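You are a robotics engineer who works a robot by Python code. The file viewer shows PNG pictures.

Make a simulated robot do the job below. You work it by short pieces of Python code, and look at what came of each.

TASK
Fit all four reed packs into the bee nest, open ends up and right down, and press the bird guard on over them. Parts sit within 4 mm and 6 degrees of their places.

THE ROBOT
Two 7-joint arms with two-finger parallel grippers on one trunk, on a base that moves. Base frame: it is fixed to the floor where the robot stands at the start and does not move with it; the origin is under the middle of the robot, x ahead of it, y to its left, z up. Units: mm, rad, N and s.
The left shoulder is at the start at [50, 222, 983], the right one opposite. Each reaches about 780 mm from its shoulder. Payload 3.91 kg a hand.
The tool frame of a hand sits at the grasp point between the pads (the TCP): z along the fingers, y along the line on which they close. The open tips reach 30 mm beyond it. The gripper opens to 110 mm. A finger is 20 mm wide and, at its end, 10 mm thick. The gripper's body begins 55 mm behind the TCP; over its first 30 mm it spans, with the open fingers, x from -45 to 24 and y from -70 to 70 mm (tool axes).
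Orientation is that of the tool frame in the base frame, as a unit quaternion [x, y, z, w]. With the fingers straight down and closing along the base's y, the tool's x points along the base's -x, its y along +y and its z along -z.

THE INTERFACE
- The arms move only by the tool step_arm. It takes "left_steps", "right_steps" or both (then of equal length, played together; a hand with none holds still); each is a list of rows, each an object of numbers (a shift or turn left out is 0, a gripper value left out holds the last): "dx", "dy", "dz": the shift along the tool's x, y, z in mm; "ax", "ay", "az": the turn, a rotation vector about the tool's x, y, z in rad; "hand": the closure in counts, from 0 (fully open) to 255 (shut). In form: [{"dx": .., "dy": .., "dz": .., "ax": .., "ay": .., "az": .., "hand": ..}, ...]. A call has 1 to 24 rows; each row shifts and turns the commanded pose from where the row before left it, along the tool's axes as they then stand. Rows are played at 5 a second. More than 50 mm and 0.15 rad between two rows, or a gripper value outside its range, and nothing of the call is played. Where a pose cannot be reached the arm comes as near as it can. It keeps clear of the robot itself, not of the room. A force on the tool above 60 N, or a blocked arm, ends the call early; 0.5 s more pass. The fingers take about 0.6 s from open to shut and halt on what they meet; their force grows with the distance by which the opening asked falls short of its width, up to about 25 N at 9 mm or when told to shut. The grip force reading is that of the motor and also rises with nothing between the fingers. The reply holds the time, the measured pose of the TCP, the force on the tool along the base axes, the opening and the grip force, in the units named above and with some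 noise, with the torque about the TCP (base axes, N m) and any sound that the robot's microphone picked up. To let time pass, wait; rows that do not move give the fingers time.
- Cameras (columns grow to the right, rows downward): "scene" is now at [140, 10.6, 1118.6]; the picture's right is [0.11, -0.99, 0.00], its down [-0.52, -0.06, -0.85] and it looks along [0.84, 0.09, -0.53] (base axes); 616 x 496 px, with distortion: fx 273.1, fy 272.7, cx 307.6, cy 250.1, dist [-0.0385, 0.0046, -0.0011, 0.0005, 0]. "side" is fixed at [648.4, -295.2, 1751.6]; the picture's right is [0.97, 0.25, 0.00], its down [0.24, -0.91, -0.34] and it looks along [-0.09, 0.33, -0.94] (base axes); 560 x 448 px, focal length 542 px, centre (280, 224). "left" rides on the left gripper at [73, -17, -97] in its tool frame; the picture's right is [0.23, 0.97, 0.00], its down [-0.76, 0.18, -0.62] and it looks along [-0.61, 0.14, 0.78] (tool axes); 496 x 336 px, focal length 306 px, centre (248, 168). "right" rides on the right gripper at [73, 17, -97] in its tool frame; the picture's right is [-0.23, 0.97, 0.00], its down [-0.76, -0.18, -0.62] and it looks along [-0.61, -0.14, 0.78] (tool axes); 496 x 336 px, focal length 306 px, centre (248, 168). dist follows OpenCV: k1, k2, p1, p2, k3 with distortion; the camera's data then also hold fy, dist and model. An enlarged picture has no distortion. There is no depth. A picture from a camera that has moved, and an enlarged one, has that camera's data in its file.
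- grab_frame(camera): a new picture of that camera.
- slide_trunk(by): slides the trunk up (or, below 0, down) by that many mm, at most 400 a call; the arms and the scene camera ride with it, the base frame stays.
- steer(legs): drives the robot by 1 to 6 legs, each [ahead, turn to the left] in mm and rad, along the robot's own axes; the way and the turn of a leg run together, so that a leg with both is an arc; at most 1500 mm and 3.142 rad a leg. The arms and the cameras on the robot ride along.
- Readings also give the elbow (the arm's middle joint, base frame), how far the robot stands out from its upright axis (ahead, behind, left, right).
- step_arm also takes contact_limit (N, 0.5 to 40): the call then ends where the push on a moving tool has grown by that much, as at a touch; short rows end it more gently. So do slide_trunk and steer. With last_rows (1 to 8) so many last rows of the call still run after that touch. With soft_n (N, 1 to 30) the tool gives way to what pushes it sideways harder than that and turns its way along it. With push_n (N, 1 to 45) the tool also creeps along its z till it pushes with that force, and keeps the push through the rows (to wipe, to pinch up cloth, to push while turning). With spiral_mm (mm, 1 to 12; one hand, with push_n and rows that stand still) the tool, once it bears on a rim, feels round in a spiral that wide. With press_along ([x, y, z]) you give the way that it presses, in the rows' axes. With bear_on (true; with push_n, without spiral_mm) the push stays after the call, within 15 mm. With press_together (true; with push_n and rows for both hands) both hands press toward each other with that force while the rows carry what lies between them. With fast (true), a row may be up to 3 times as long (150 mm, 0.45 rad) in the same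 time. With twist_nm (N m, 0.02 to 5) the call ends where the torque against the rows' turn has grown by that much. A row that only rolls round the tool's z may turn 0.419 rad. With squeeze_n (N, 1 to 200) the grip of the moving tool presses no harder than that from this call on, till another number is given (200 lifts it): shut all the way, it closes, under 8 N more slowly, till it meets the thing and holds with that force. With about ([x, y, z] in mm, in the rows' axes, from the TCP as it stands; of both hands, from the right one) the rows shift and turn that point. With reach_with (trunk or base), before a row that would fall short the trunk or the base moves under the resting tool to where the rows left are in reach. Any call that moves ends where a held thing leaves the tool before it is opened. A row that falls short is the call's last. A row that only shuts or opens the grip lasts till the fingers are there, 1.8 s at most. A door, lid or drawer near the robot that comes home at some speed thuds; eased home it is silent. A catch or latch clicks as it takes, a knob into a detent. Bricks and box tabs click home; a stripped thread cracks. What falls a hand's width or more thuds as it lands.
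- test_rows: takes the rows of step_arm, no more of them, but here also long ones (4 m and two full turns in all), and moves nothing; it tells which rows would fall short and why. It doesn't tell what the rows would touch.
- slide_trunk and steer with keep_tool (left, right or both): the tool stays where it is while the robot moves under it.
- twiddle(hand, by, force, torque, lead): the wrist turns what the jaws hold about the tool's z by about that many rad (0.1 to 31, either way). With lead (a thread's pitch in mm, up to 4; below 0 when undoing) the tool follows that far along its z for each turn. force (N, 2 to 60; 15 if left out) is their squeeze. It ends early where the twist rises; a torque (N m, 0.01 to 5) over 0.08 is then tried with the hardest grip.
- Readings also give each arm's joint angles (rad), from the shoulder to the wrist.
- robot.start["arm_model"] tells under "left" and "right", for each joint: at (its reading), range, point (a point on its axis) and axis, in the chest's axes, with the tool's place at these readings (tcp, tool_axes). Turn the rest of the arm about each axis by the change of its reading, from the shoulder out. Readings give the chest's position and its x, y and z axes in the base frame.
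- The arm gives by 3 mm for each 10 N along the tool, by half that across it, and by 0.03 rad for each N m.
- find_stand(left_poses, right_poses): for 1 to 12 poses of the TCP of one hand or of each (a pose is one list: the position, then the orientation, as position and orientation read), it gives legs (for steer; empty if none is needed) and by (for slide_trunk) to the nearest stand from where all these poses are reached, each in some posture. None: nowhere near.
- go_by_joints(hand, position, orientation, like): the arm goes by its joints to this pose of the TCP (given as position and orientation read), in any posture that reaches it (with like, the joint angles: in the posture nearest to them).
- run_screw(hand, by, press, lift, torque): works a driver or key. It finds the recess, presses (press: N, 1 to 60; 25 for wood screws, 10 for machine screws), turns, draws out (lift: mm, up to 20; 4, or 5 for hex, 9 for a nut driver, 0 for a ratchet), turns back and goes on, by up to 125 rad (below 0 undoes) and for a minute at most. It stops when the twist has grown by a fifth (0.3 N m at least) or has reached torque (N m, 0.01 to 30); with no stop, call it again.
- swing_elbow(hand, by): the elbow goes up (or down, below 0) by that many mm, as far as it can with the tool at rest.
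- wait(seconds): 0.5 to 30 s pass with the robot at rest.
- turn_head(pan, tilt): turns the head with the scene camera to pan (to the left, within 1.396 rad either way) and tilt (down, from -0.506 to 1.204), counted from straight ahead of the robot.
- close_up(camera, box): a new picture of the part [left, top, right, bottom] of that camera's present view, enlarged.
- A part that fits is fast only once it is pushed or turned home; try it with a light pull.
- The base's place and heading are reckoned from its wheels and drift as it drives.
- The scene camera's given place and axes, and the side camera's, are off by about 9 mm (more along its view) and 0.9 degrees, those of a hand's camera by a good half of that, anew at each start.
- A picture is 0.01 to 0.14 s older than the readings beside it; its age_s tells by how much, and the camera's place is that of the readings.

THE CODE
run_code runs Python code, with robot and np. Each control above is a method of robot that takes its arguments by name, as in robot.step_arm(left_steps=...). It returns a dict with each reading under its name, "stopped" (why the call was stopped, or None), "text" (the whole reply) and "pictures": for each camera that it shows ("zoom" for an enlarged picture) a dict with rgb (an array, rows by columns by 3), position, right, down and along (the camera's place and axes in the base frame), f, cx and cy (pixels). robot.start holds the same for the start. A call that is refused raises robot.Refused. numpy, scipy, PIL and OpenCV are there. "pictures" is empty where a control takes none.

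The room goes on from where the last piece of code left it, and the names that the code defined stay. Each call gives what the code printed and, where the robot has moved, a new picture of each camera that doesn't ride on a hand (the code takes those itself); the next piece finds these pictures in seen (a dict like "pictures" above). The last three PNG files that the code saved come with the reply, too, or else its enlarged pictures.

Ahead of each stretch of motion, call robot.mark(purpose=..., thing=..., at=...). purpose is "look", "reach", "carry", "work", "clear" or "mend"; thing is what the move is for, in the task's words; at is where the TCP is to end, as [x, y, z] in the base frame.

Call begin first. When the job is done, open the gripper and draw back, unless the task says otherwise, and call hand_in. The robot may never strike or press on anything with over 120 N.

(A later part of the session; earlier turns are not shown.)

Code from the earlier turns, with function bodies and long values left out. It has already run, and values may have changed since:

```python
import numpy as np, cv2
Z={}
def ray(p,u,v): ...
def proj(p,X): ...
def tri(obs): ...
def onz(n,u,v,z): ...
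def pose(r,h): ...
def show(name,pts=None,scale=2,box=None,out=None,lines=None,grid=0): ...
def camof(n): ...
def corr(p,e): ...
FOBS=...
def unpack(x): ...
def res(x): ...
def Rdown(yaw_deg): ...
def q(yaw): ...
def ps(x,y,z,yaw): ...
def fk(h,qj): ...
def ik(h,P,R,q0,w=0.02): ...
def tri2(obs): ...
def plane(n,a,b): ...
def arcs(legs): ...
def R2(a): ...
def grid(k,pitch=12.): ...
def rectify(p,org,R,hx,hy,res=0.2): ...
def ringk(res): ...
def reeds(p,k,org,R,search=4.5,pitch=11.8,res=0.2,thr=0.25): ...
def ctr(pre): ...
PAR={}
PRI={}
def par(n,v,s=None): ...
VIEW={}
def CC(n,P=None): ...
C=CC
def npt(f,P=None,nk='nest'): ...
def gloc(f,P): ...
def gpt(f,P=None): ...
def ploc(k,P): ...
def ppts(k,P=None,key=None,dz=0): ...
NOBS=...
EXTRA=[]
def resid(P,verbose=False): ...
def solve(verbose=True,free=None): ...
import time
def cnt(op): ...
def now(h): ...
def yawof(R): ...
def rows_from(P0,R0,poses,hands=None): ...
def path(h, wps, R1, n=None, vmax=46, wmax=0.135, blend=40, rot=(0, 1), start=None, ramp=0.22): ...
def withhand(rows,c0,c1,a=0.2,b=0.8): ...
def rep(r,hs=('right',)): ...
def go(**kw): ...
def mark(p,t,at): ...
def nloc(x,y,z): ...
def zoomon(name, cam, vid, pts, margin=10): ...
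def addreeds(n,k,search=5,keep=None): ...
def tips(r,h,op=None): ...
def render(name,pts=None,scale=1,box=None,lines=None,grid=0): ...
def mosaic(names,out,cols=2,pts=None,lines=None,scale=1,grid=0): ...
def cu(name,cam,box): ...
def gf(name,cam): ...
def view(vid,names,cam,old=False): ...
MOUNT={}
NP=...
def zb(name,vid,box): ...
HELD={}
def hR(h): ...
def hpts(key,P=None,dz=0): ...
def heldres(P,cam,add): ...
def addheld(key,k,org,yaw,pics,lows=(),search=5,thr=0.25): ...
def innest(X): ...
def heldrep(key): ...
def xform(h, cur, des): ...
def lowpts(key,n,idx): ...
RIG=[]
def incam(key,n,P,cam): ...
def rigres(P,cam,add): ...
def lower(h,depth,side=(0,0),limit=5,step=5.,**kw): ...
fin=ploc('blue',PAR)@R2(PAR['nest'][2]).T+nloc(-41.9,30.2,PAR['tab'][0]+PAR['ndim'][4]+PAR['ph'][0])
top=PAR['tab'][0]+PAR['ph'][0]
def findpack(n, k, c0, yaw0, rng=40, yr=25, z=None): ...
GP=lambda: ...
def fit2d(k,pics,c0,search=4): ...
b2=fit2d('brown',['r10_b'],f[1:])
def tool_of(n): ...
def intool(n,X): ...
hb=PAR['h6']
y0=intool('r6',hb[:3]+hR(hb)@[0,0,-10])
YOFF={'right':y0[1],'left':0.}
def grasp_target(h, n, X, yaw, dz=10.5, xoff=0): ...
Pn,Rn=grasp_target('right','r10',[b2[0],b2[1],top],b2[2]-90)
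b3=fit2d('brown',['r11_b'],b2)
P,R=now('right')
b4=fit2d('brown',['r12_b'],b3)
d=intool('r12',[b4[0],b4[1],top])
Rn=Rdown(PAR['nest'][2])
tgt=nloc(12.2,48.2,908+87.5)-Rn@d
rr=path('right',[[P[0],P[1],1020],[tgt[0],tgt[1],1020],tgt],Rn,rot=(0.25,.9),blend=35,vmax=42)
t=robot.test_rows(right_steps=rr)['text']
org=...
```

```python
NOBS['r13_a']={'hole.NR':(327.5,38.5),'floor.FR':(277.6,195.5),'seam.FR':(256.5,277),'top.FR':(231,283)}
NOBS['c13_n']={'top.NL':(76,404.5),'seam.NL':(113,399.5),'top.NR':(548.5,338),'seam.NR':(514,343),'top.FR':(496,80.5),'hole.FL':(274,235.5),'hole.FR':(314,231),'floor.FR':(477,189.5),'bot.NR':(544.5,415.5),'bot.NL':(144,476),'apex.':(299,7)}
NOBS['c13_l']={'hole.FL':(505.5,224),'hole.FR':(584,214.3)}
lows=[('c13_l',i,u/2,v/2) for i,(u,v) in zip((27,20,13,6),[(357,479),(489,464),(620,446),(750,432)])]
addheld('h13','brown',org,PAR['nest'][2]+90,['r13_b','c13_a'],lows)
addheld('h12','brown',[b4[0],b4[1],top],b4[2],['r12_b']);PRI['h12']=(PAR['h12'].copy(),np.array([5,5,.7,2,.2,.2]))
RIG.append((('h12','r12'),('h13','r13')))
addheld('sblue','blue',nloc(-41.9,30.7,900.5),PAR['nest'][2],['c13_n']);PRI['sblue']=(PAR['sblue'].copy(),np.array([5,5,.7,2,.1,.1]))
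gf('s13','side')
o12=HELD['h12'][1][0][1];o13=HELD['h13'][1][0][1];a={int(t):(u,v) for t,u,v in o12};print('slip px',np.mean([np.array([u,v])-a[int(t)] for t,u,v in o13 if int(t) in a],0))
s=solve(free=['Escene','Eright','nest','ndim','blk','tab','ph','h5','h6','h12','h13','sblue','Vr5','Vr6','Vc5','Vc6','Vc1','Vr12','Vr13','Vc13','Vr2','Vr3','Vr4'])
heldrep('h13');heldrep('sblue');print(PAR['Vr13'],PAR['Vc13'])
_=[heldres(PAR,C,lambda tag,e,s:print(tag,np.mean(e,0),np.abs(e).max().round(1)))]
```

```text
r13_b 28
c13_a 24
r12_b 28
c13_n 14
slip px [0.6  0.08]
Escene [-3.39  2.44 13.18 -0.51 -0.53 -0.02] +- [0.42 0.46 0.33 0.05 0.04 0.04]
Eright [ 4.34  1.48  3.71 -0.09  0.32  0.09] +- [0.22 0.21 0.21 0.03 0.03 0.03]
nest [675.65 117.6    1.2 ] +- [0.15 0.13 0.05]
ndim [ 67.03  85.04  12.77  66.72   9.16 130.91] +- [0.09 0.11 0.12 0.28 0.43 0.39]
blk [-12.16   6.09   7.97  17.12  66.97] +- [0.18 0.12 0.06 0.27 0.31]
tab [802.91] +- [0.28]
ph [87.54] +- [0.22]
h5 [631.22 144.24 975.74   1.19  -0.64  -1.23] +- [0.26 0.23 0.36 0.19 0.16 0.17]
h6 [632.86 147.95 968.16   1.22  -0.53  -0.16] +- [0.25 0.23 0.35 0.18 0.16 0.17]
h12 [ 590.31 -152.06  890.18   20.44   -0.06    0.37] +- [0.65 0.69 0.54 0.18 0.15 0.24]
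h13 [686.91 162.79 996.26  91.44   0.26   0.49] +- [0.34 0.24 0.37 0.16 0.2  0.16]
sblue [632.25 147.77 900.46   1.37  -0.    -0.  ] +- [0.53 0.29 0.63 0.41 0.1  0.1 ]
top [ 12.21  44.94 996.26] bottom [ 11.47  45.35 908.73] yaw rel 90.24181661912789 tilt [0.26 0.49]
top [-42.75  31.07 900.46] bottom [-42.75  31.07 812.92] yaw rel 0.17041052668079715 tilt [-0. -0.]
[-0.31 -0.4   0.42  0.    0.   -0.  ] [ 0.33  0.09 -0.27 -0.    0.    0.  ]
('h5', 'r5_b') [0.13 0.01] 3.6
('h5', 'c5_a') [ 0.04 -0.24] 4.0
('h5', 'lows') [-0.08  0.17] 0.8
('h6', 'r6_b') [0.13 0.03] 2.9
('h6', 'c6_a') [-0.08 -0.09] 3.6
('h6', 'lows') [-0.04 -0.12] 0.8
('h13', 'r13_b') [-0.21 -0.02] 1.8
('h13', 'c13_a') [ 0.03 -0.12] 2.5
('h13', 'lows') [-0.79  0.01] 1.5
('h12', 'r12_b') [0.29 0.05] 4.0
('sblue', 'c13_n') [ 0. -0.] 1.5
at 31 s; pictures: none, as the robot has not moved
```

```python
cur=PAR['h13'].copy();cur[4]=0.3;cur[5]=0.35
des=np.array([*nloc(11.7,48.0,880+87.5),PAR['nest'][2]+90,0,0])
Pn,Rn=xform('right',cur,des);P,R=now('right');print(Pn-P)
poses=[(P+(Pn-P)*[f,f,g],Rn) for f,g in[(.7,.05),(1,.15),(1,.32),(1,.49),(1,.66),(1,.83),(1,1)]]
r=go(right_steps=rows_from(P,R,poses),contact_limit=5);time.sleep(0.5)
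gf('r14','right');gf('c14','scene')
zb('r14_b','r14',[150,0,340,230]);zb('r14_a','r14',[30,0,200,190]);zb('c14_a','c14',[160,130,290,290]);zb('c14_n','c14',[170,160,325,305])
# features followed from the last pictures by patch matching
def track(n0,n1,feats,half=14,search=14):
    out={};a=cv2.cvtColor(Z[n0]['rgb'],cv2.COLOR_RGB2GRAY).astype(np.float32);b_=cv2.cvtColor(Z[n1]['rgb'],cv2.COLOR_RGB2GRAY).astype(np.float32)
    for f,(u,v) in feats.items():
        X=npt(f);c0,c1=C(n0),C(n1);p1=proj(c1,X)
        ax=[[3,0,0],[0,3,0]];J0=np.array([proj(c0,X+d)-proj(c0,X) for d in ax]).T;J1=np.array([proj(c1,X+d)-p1 for d in ax]).T;A=J0@np.linalg.inv(J1)
        yy,xx=np.mgrid[-half:half+1,-half:half+1];m=np.stack([xx,yy],-1)@A.T+[u-.5,v-.5]
        T=cv2.remap(a,m[...,0].astype(np.float32),m[...,1].astype(np.float32),cv2.INTER_LINEAR,borderMode=cv2.BORDER_REPLICATE)
        k=half+search;W=cv2.getRectSubPix(b_,(2*k+1,2*k+1),(float(p1[0]-.5),float(p1[1]-.5)))
        hp=lambda I:cv2.GaussianBlur(I,(0,0),.8)-cv2.GaussianBlur(I,(0,0),5)
        M=cv2.matchTemplate(hp(W),hp(T),cv2.TM_CCOEFF_NORMED);j,i=np.unravel_index(M.argmax(),M.shape)
        if M.max()<0.8 or min(i,j)==0 or max(i,j)==2*search: print('  lost',n1,f,round(float(M.max()),2));continue
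        fx=.5*(M[j,i-1]-M[j,i+1])/(M[j,i-1]-2*M[j,i]+M[j,i+1]);fy=.5*(M[j-1,i]-M[j+1,i])/(M[j-1,i]-2*M[j,i]+M[j+1,i])
        out[f]=tuple(np.round(p1+[i-search+fx,j-search+fy],1))
    NOBS[n1]=out;print(n1,{f:(np.array(p)-proj(C(n1),npt(f))).round(1).tolist() for f,p in out.items()})
track('c13_n','c14_n',NOBS['c13_n']);track('r13_a','r14_a',NOBS['r13_a'])
addheld('h14','brown',des[:3],des[3],['r14_b','c14_a']);RIG.append((('h13','r13'),('h14','r14')))
s=solve(free=['h13','h14','Vr13','Vr14','Vc13','Vc14'],verbose=False);heldrep('h13');heldrep('h14')
mosaic(['r14_a','c14_a'],'m0',pts=np.vstack([NP(),hpts('h14')]))
```

```text
[ -0.65   3.12 -28.77]
t 32.6 stopped None
right [687.2 167.7 979.2] yaw 1.03 tilt [ 0.46 -0.34] F [0.3, -0.3, -0.8] T [0.03, 0.02, 0.0] op 46.4 g 25.1 elbow [617.4, -109.7, 1205.1] q [2.018, -0.148, -1.751, 1.412, -1.098, 1.419, -1.768]
  > right joints allow a turn about the tool's z of: [2.793, -1.222]
  lost c14_n apex. 0.63
c14_n {'top.NL': [-0.3, -0.1], 'seam.NL': [-0.1, -0.2], 'top.NR': [-1.2, -1.0], 'seam.NR': [-1.3, -0.8], 'top.FR': [-0.8, -1.4], 'hole.FL': [-1.1, -2.3], 'hole.FR': [-1.4, -1.8], 'floor.FR': [-0.3, 0.1], 'bot.NR': [-1.4, -2.5], 'bot.NL': [2.2, -0.8]}
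r14_a {'hole.NR': [4.7, -2.2], 'floor.FR': [1.5, -2.1], 'seam.FR': [1.5, -0.8], 'top.FR': [1.4, -1.0]}
r14_b 28
c14_a 26
top [ 12.22  44.94 996.26] bottom [ 11.46  45.36 908.72] yaw rel 90.23784494316861 tilt [0.26 0.5 ]
top [ 12.77  47.89 966.93] bottom [ 12.73  47.43 879.39] yaw rel 90.1767861112328 tilt [-0.3   0.02]
at 33 s; pictures: scene, side, m0.png
```

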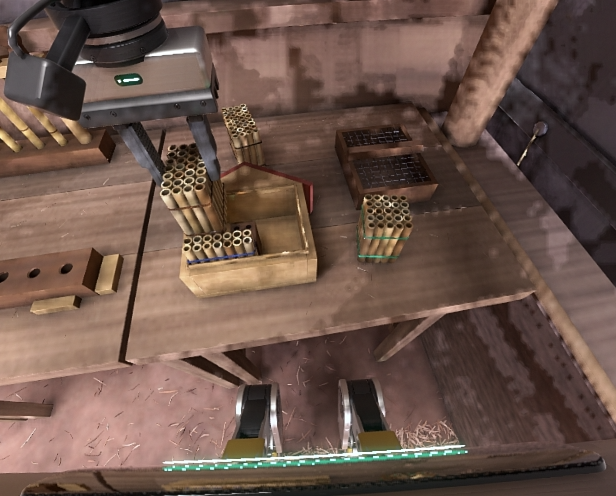

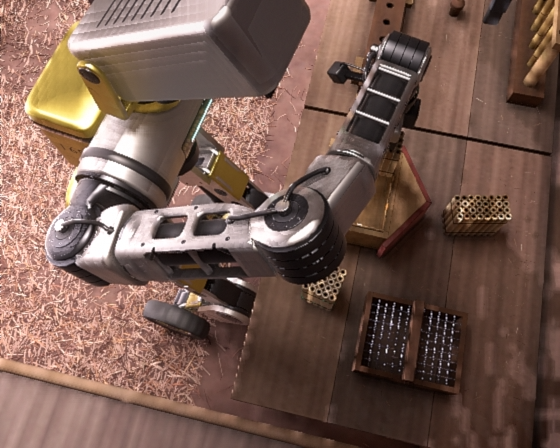

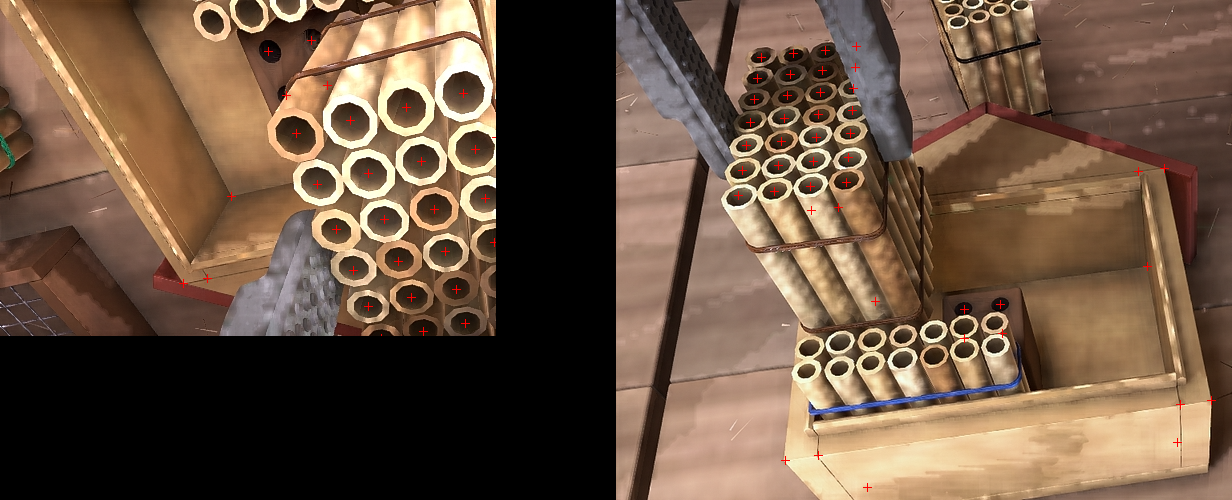

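```python
def lower(h,depth,side=(0,0),limit=5,step=4.9,**kw):
    P,R=now(h);n=int(np.ceil((depth-2.5)/step))
    zs=[1.,2.5]+list(2.5+(depth-2.5)*np.arange(1,n+1)/n)
    poses=[(P+[side[0],side[1],-z],R) for z in zs]
    return go(**{h+'_steps':rows_from(P,R,poses)},contact_limit=limit,**kw)
r=lower('right',69.5,side=(-1.1,0.25));time.sleep(0.5)
gf('r15','right');gf('c15','scene');zb('c15_n','c15',[170,160,325,305])
seat=PAR['tab'][0]+10+PAR['ph'][0]
fin2=ploc('brown',PAR)@R2(PAR['nest'][2]+90).T+nloc(11.7,47.9,seat)
mosaic(['r15','c15_n'],'m0',pts=np.vstack([NP(),fin2]))
```

```text
t 36.5 stopped stopped in row 16 (right hand): the force on the tool changed by as much as was asked; the commanded pose now lies on the row's line, as far along as the tool got
right [686.6 166.9 912.8] yaw 1.26 tilt [ 0.23 -0.34] F [0.4, 0.3, 0.6] T [-0.03, -0.01, -0.04] op 46.4 g 24.9 elbow [630.0, -105.3, 1171.7] q [1.909, -0.168, -1.843, 1.459, -1.196, 1.302, -1.721]
  > right joints allow a turn about the tool's z of: [3.142, -1.222]
  > stopped in row 16 (right hand): the force on the tool changed by as much as was asked; the commanded pose now lies on the row's line, as far along as the tool got
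at 37 s; pictures: scene, side, m0.png
```

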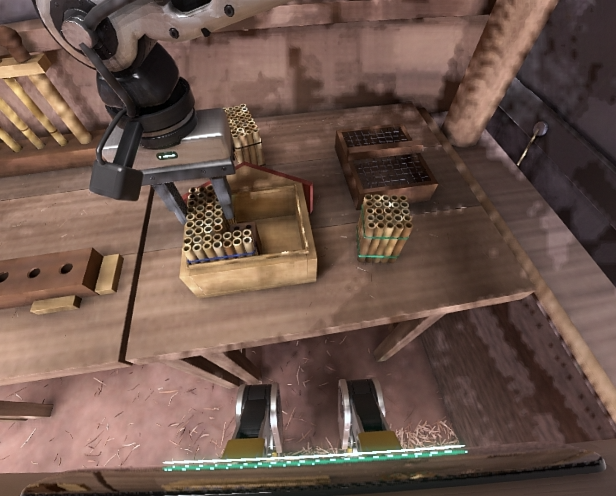

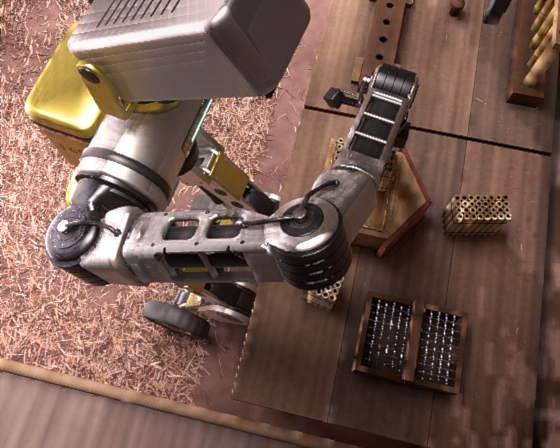

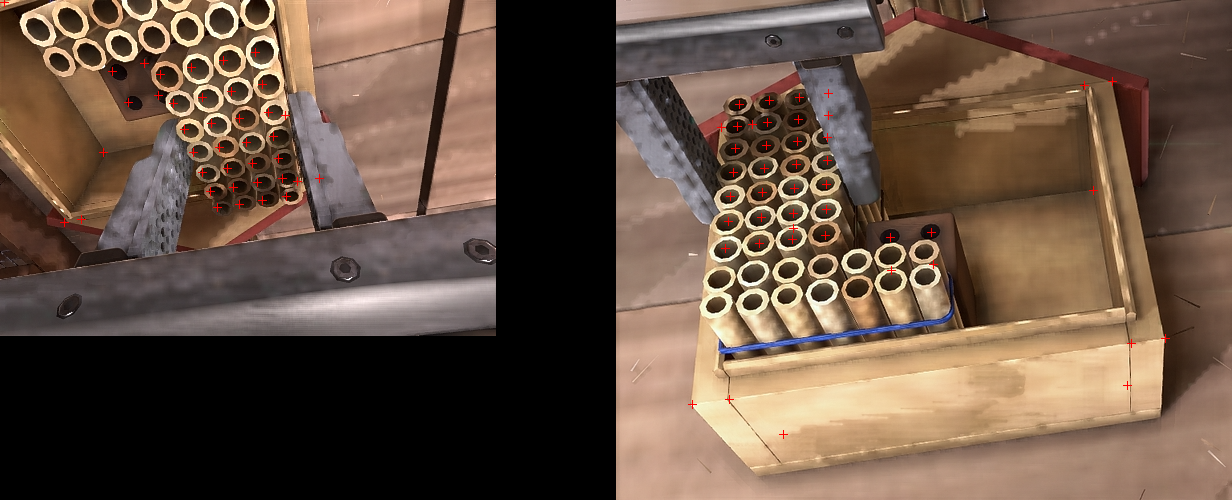

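```python
P,R=now('right');top=PAR['tab'][0]+PAR['ph'][0]
mark('clear','brown reed pack',[655,-135,975])
r=go(right_steps=[{'hand':cnt(62)}])
P,R=now('right');k=PAR['black']
ll=withhand(path('left',[[k[0]-5,k[1]+15,1010],[k[0],k[1],940]],Rdown(k[2]),blend=60,vmax=40),0,cnt(70))
rr=path('right',[[P[0],P[1],975],[655,-135,975]],Rdown(PAR['green'][2]),rot=(0.15,.9),blend=35,n=len(ll))
rr=withhand(rr,cnt(62),cnt(82),0.35,0.8)
t=robot.test_rows(right_steps=rr,left_steps=ll)['text'];print(len(ll),t,max(np.linalg.norm([x['dx'],x['dy'],x['dz']]) for x in rr))
if t.startswith('every'):
    mark('reach','black reed pack',[k[0],k[1],top+11])
    r=go(right_steps=rr,left_steps=ll);time.sleep(0.5)
    gf('l16','left');zoomon('l16_b','left','l16',ppts('black'),22)
    gf('c16','scene');zb('c16_n','c16',[170,160,325,305]);gf('r16','right')
    mosaic(['l16','l16_b','r16','c16_n'],'m0',pts=np.vstack([ppts('black'),ppts('green'),NP()]))
```

```text
t 37.1 stopped None
right [686.6 166.8 912.7] yaw 1.26 tilt [ 0.23 -0.34] F [0.1, 0.1, 0.0] T [0.02, 0.0, -0.02] op 62.2 g 0.1 elbow [630.0, -105.3, 1171.7] q [1.908, -0.168, -1.843, 1.459, -1.196, 1.302, -1.723]
  > right joints allow a turn about the tool's z of: [3.142, -1.222]
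11 every row is in reach 38.93942934932507
t 39.8 stopped None
left [890.3 123.5 941.1] yaw 14.48 tilt [-0.33 -0.16] F [0.3, 0.1, 0.0] T [0.01, -0.02, -0.02] op 69.8 g 0.1 elbow [671.7, 305.6, 1176.8] q [1.934, 0.182, -2.145, 1.007, -0.986, 1.375, -2.138]
right [ 651.3 -133.5  974. ] yaw -9.98 tilt [0.49 0.3 ] F [-0.5, 0.1, -0.3] T [0.0, 0.0, -0.01] op 81.5 g 0.1 elbow [504.7, -381.5, 1183.0] q [2.136, 0.885, -1.911, 2.154, -1.222, 1.468, -1.866]
  > left joints allow a turn about the tool's z of: [0.873, -5.236]
  > right joints allow a turn about the tool's z of: [5.061, -1.047]
at 40 s; pictures: scene, side, m0.png
```

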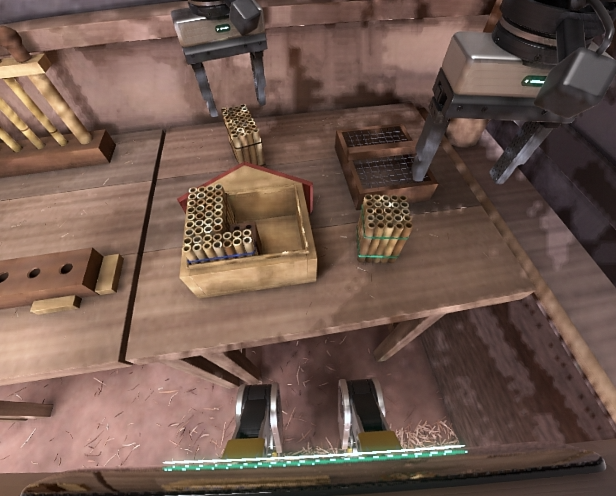

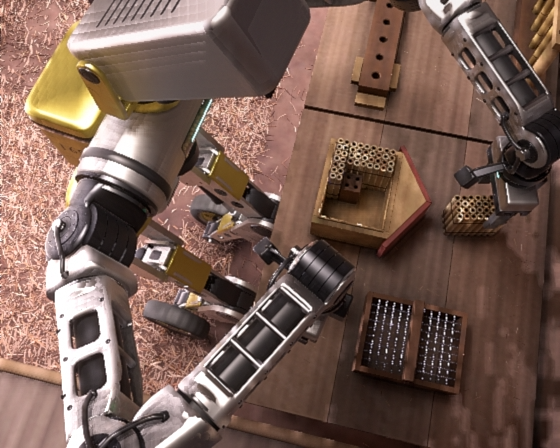

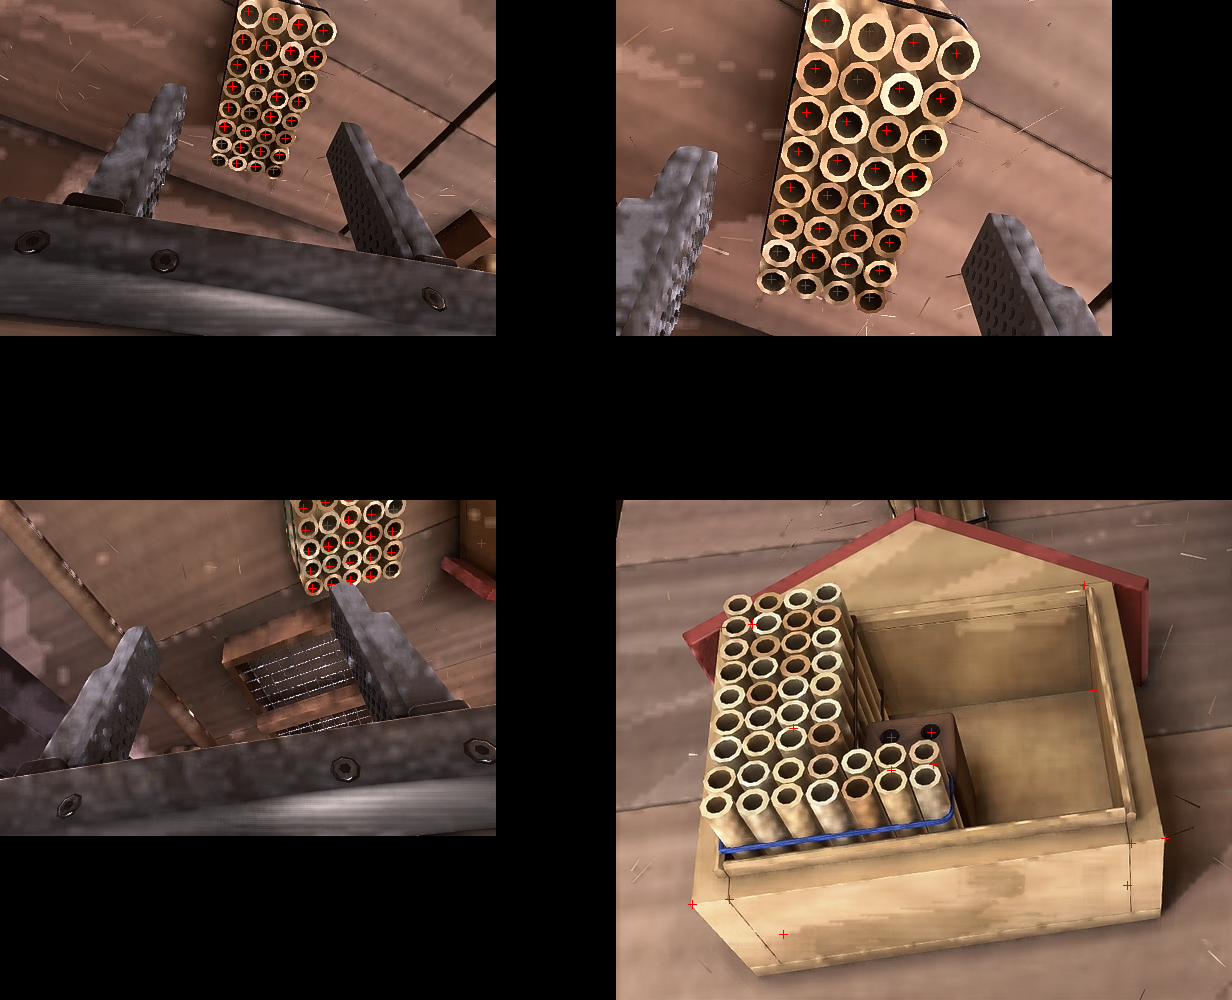

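```python
import inspect
FOBS_H=[f for f in FOBS if f[0][0] in 'lr']; FOBS[:]=[f for f in FOBS if f[0][0] not in 'lr']
def nominal_tool(n,h):
    p=Z[n];B=np.array([p['right'],p['down'],p['along']]).T;U,_,Vt=np.linalg.svd(B);B=U@Vt
    U,_,Vt=np.linalg.svd(MOUNT[h][1]);R=B@(U@Vt).T
    return p['position']-R@np.array([73,17 if h=='right' else -17,-97.]),R
NT={n:nominal_tool(n,h) for n,h,*_ in FOBS_H}
def fingres(P,cam,add):
    g=P['fing'];e=[]
    for n,h,(sx,sy,o),u,v in FOBS_H:
        Pp,R=NT[n];e.append(proj(corr(Z[n],P['E'+h]),Pp+R@np.array([sx*(10+g[0]),sy*(55+g[1]),30+g[2]]))-[u,v])
    add('fing',np.array(e),2.5)
EXTRA[:]=[heldres,rigres,fingres]
addreeds('l16_b','black');zoomon('r16_g','right','r16',ppts('green'),15);addreeds('r16_g','green')
track('c13_n','c16_n',NOBS['c13_n'])
gf('s16','side');zb('s16_n','s16',[300,125,440,265]);track('s_nest','s16_n',{f:p for f,p in NOBS['s_nest'].items() if f in('top.NR','top.FR','seam.NR','seam.FR','bot.NR','apex.','hole.NR','hole.FR')})
addheld('sbrown','brown',nloc(11.7,47.9,900.5),PAR['nest'][2]+90,['c16_n','s16_n']);PRI['sbrown']=(PAR['sbrown'].copy(),np.array([5,5,3,2,.1,.1]))
addheld('sblue','blue',PAR['sblue'][:3].copy(),PAR['nest'][2],['c13_n','c16_n','s16_n']);PRI['sblue']=(PAR['sblue'].copy(),np.array([5,5,3,2,.1,.1]))
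t0=time.time();s=solve();print(time.time()-t0)
heldrep('sblue');heldrep('sbrown')
hb=PAR['h6'];print(intool('r6',hb[:3]+hR(hb)@[0,0,-10]));hb=PAR['h14'];print(intool('r14',hb[:3]+hR(hb)@[0,0,-10]))
```

```text
l16_b black 30
r16_g green 17
c16_n {'top.NL': [-0.6, -0.4], 'seam.NL': [-0.2, 0.0], 'top.NR': [-1.1, -0.9], 'seam.NR': [-1.4, -0.4], 'top.FR': [-1.0, -1.1], 'hole.FL': [-1.0, -2.6], 'hole.FR': [-1.6, -2.0], 'floor.FR': [-0.6, -1.5], 'bot.NR': [-1.5, -2.4], 'bot.NL': [1.8, -0.5], 'apex.': [-0.6, -0.2]}
s16_n {'top.NR': [-0.2, -0.3], 'top.FR': [0.6, -1.0], 'seam.NR': [-0.9, -0.2], 'seam.FR': [-0.2, -1.2], 'hole.NR': [0.6, 0.2], 'hole.FR': [-0.2, 0.0], 'bot.NR': [-0.0, 0.4], 'apex.': [2.0, 0.4]}
c16_n 28
s16_n 28
c13_n 14
c16_n 14
s16_n 14
Eside [ 0.73 -3.67 -8.13  0.22 -0.65  0.02] +- [2.05 2.35 1.69 0.15 0.13 0.11]
Escene [-4.2   3.37 12.09 -0.52 -0.51  0.11] +- [0.63 0.68 0.79 0.07 0.08 0.08]
Eleft [-4.98  1.63  1.39  0.04 -0.45 -0.28] +- [0.48 0.69 0.81 0.13 0.15 0.12]
Eright [ 3.28  0.29  3.07 -0.13  0.37  0.17] +- [0.28 0.6  0.68 0.09 0.09 0.08]
fing [-0.13  1.13 -1.62] +- [0.13 0.26 0.94]
drift [ 0.51 -2.5   0.19 -0.12] +- [0.7  0.73 0.59 0.09]
nest [675.07 118.75   1.09] +- [0.36 0.37 0.1 ]
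ndim [ 67.19  85.16  12.79  66.79   9.07 131.28] +- [0.13 0.16 0.11 0.31 0.42 0.43]
blk [-12.11   6.11   7.97  17.1   67.16] +- [0.18 0.11 0.06 0.28 0.35]
tab [802.66] +- [0.9]
ph [87.5] +- [0.32]
blue [579.21 -85.78   8.88] +- [0.37 0.43 0.2 ]
green [654.88 -67.79  -9.8 ] +- [0.37 0.39 0.17]
brown [ 670.2  -185.39   18.23] +- [0.49 0.5  0.19]
black [889.74 124.94  14.75] +- [0.57 0.53 0.19]
pc [1.7] +- [0.11]
guard [ 820.51 -121.36    1.64] +- [0.64 0.56 0.16]
gdim [84.95 66.95 40.99  7.68 58.44  8.32] +- [0.34 0.25 0.57 0.45 0.52 0.4 ]
h5 [630.62 145.49 975.62   1.13  -0.63  -1.16] +- [0.38 0.4  0.86 0.2  0.17 0.19]
h6 [632.26 149.2  968.04   1.16  -0.52  -0.09] +- [0.38 0.41 0.86 0.2  0.17 0.19]
h13 [686.06 163.67 996.65  91.37   0.34   0.53] +- [0.46 0.41 0.84 0.16 0.19 0.16]
h12 [ 589.24 -150.97  890.08   20.36   -0.01    0.36] +- [0.65 0.75 0.71 0.18 0.14 0.23]
sblue [631.88 149.07 900.15   1.21  -0.    -0.  ] +- [0.39 0.39 0.87 0.24 0.1  0.1 ]
h14 [686.57 166.67 967.25  91.32  -0.24   0.05] +- [0.5  0.38 0.87 0.17 0.22 0.17]
sbrown [685.59 167.15 900.1   91.23  -0.01   0.02] +- [0.43 0.42 0.88 0.23 0.1  0.1 ]
84.90368509292603
top [-42.6   31.13 900.15] bottom [-42.6   31.13 812.65] yaw rel 0.11536495330427932 tilt [-0. -0.]
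top [ 11.44  48.18 900.1 ] bottom [ 11.41  48.17 812.6 ] yaw rel 90.13381762689076 tilt [-0.01  0.02]
[ 2.05  0.28 19.77]
[-0.08  0.16 21.97]
at 40 s; pictures: 179_zoom.png, 181_zoom.png
```

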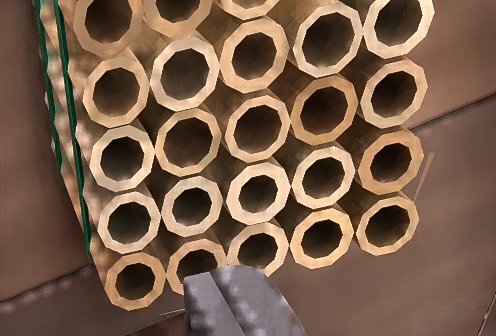

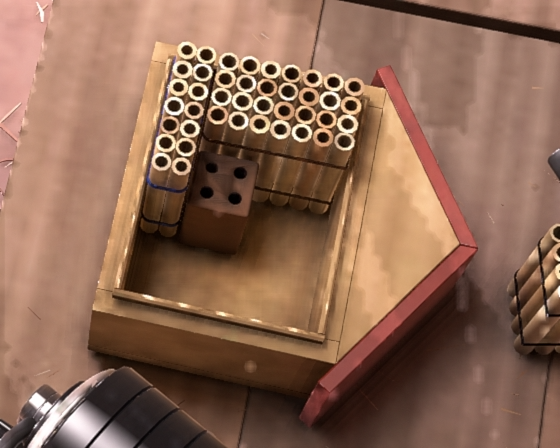

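```python
YOFF={'right':0.2,'left':0.}
top=PAR['tab'][0]+PAR['ph'][0];k=PAR['black']
Pn,Rn=grasp_target('left','l16',[k[0],k[1],top],k[2]);print(Pn)
mark('reach','black reed pack',Pn)
r=go(left_steps=path('left',[Pn],Rn,vmax=14));time.sleep(0.5)
gf('l17','left');zb('l17_b','l17',[150,0,350,230])
f=findpack('l17','black',k,k[2],rng=25,yr=6);print(f)
k3=fit2d('black',['l17_b'],f[1:]);d=intool('l17',[k3[0],k3[1],top]);print(d)
if abs(d[1])<2.5 and abs(d[0])<4:
    r=go(left_steps=[{'hand':255}]);time.sleep(0.5)
    gf('l18','left');zb('l18_b','l18',[150,0,350,230])
    k4=fit2d('black',['l18_b'],k3);d=intool('l18',[k4[0],k4[1],top]);print(d)
    mosaic(['l17_b','l18_b'],'m0')
```

```text
[890.67 126.11 902.13]
t 41.0 stopped None
left [890.1 126.4 900.1] yaw 15.06 tilt [ 0.36 -0.07] F [-0.6, -0.3, 0.6] T [0.03, 0.02, -0.03] op 69.8 g 0.0 elbow [676.5, 307.6, 1156.5] q [1.874, 0.195, -2.164, 1.047, -1.031, 1.29, -2.107]
  > left joints allow a turn about the tool's z of: [0.873, -5.236]
[  0.93 891.74 125.74  14.75]
l17_b 31 [891.71 125.72  14.74] 0.27
[-1.1  -0.02 10.64]
t 42.0 stopped None
left [890.2 126.3 900. ] yaw 15.06 tilt [ 0.36 -0.07] F [-0.3, -0.7, 0.4] T [0.0, 0.01, -0.01] op 46.3 g 25.4 elbow [676.5, 307.6, 1156.5] q [1.874, 0.195, -2.164, 1.047, -1.031, 1.288, -2.107]
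  > left joints allow a turn about the tool's z of: [0.873, -5.236]
l18_b 31 [891.79 125.69  14.75] 0.26
[-1.05  0.03 10.55]
at 42 s; pictures: scene, side, m0.png
```

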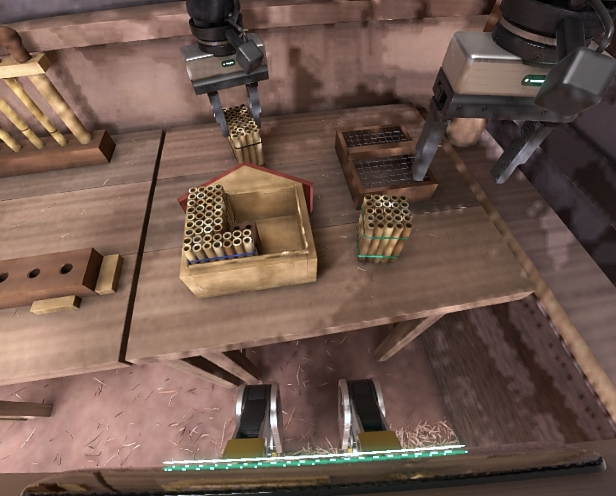

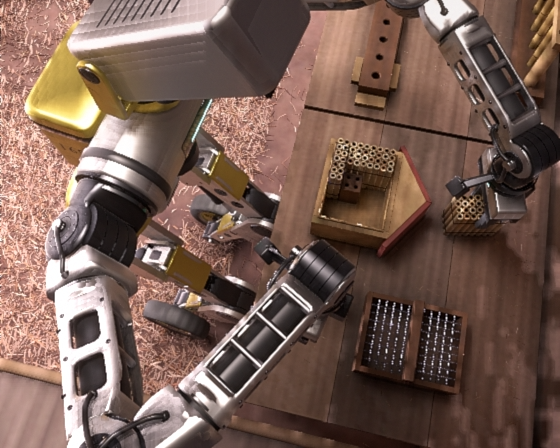

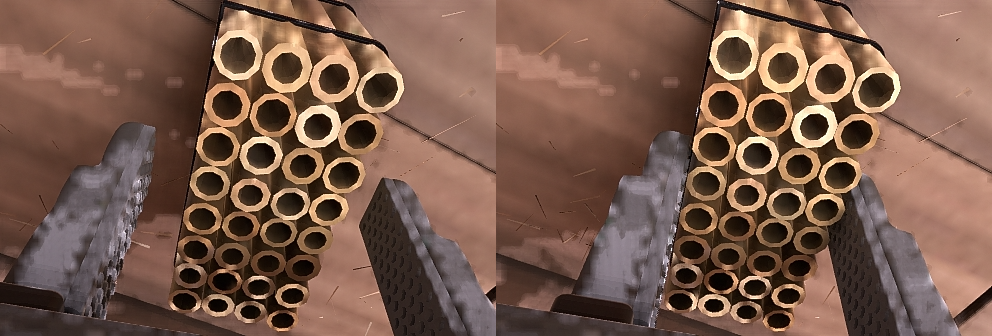

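```python
P,R=now('left')
dRh=tool_of('l18')[1].T@R2(k4[2])   # pack axes in the tool frame
Rn=R2(PAR['nest'][2]+90)@dRh.T;tgt=nloc(30.1,-23.8,908+87.5)-Rn@d
ll=path('left',[[P[0],P[1],1016],[tgt[0],tgt[1],1016],tgt],Rn,rot=(0.2,.92),blend=35,vmax=40)
t=robot.test_rows(left_steps=ll)['text'];print(len(ll),t,tgt)
if t.startswith('every'):
    mark('carry','black reed pack',[tgt[0],tgt[1],911])
    r=go(left_steps=ll);time.sleep(0.5)
    gf('l19','left');gf('c19','scene')
    zb('l19_b','l19',[150,0,350,230]);zb('c19_n','c19',[170,160,325,305]);zb('c19_a','c19',[200,100,320,250])
    Pt,Rt=tool_of('l19');org=Pt+Rt@d
    held=ploc('black',PAR)@R2(PAR['nest'][2]+90).T+org
    mosaic(['l19'],'m0',pts=np.vstack([NP(),held,hpts('sblue'),hpts('sbrown')]),scale=2,grid=20)
    mosaic(['c19_a'],'m1',pts=np.vstack([NP(),held]),scale=2,grid=20)
```

```text
17 every row is in reach [ 705.64   94.42 1006.04]
t 45.9 stopped None
left [ 704.6   95.  1008.6] yaw 91.21 tilt [-0.01  0.65] F [0.9, 0.1, -0.8] T [-0.01, 0.01, -0.01] op 46.3 g 25.0 elbow [591.7, 340.0, 1299.5] q [2.443, 0.262, -2.206, 1.813, -0.766, 1.18, -0.367]
  > left joints allow a turn about the tool's z of: [2.967, -3.665]
at 46 s; pictures: scene, side, m0.png, m1.png
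```

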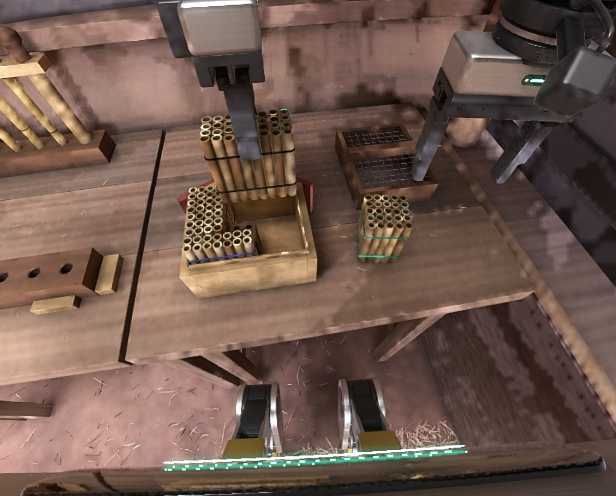

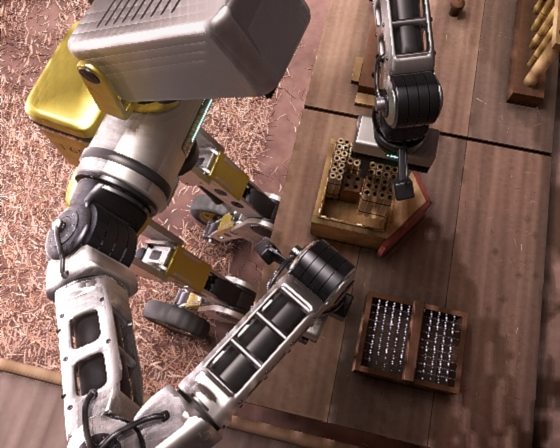

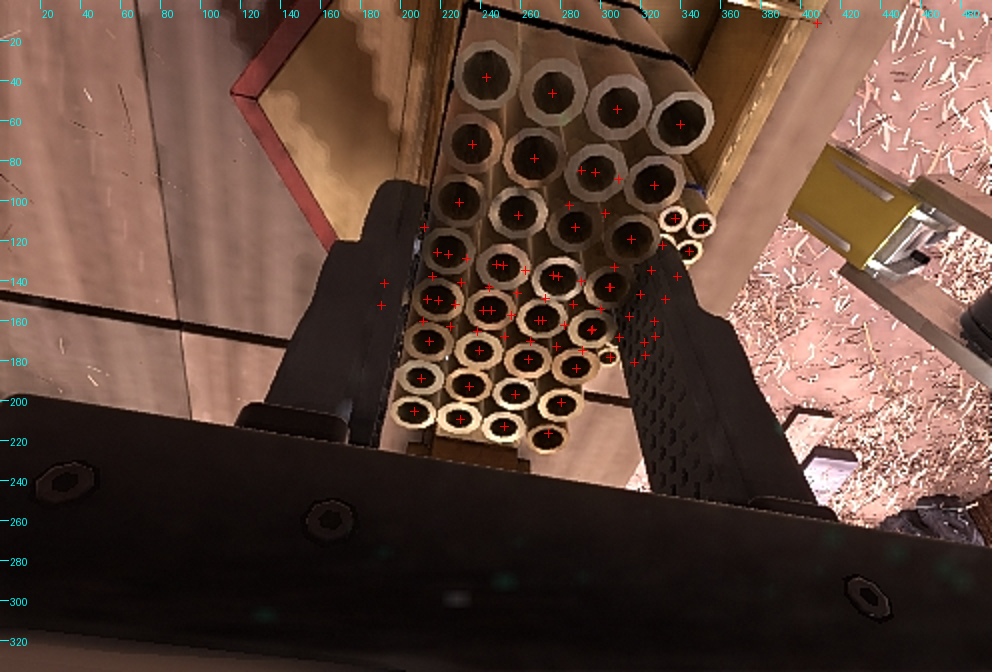

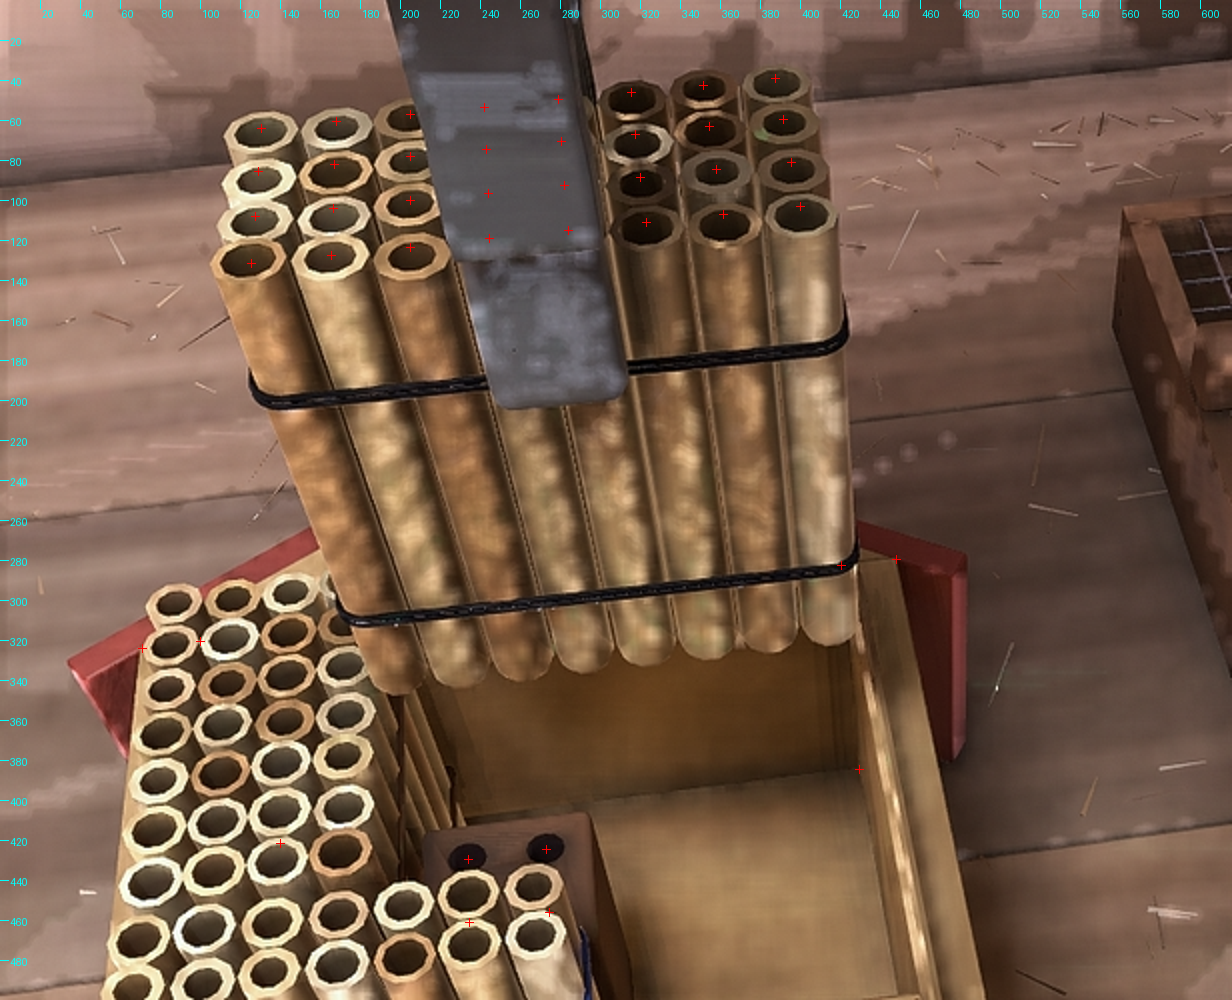

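```python
zb('l19_a','l19',[100,0,230,130]);zb('l19_c','l19',[300,0,440,140]);zb('c19_l','c19',[215,170,305,240]);gf('s19','side');zb('s19_n','s19',[300,125,440,265])
mosaic(['l19_a','l19_c'],'m0',pts=np.vstack([NP(),npt('apex.'),hpts('sblue')]),scale=1.5,grid=20)
mosaic(['c19_l'],'m1',pts=NP(),scale=2,grid=20)
mosaic(['s19_n'],'m2',pts=np.vstack([NP(),held-[0,0,87.5]]),scale=2,grid=20)
track('c13_n','c19_n',NOBS['c13_n'])
```

```text
lost c19_n apex. 0.39
c19_n {'top.NL': [0.3, -0.4], 'seam.NL': [-0.1, -0.5], 'top.NR': [-0.3, -0.6], 'seam.NR': [-0.5, -0.8], 'top.FR': [-0.1, -1.1], 'hole.FL': [-0.5, -2.4], 'hole.FR': [-0.6, -1.8], 'floor.FR': [0.1, -0.5], 'bot.NR': [-0.8, -1.9], 'bot.NL': [2.2, -0.5]}
at 46 s; pictures: m0.png, m1.png, m2.png
```

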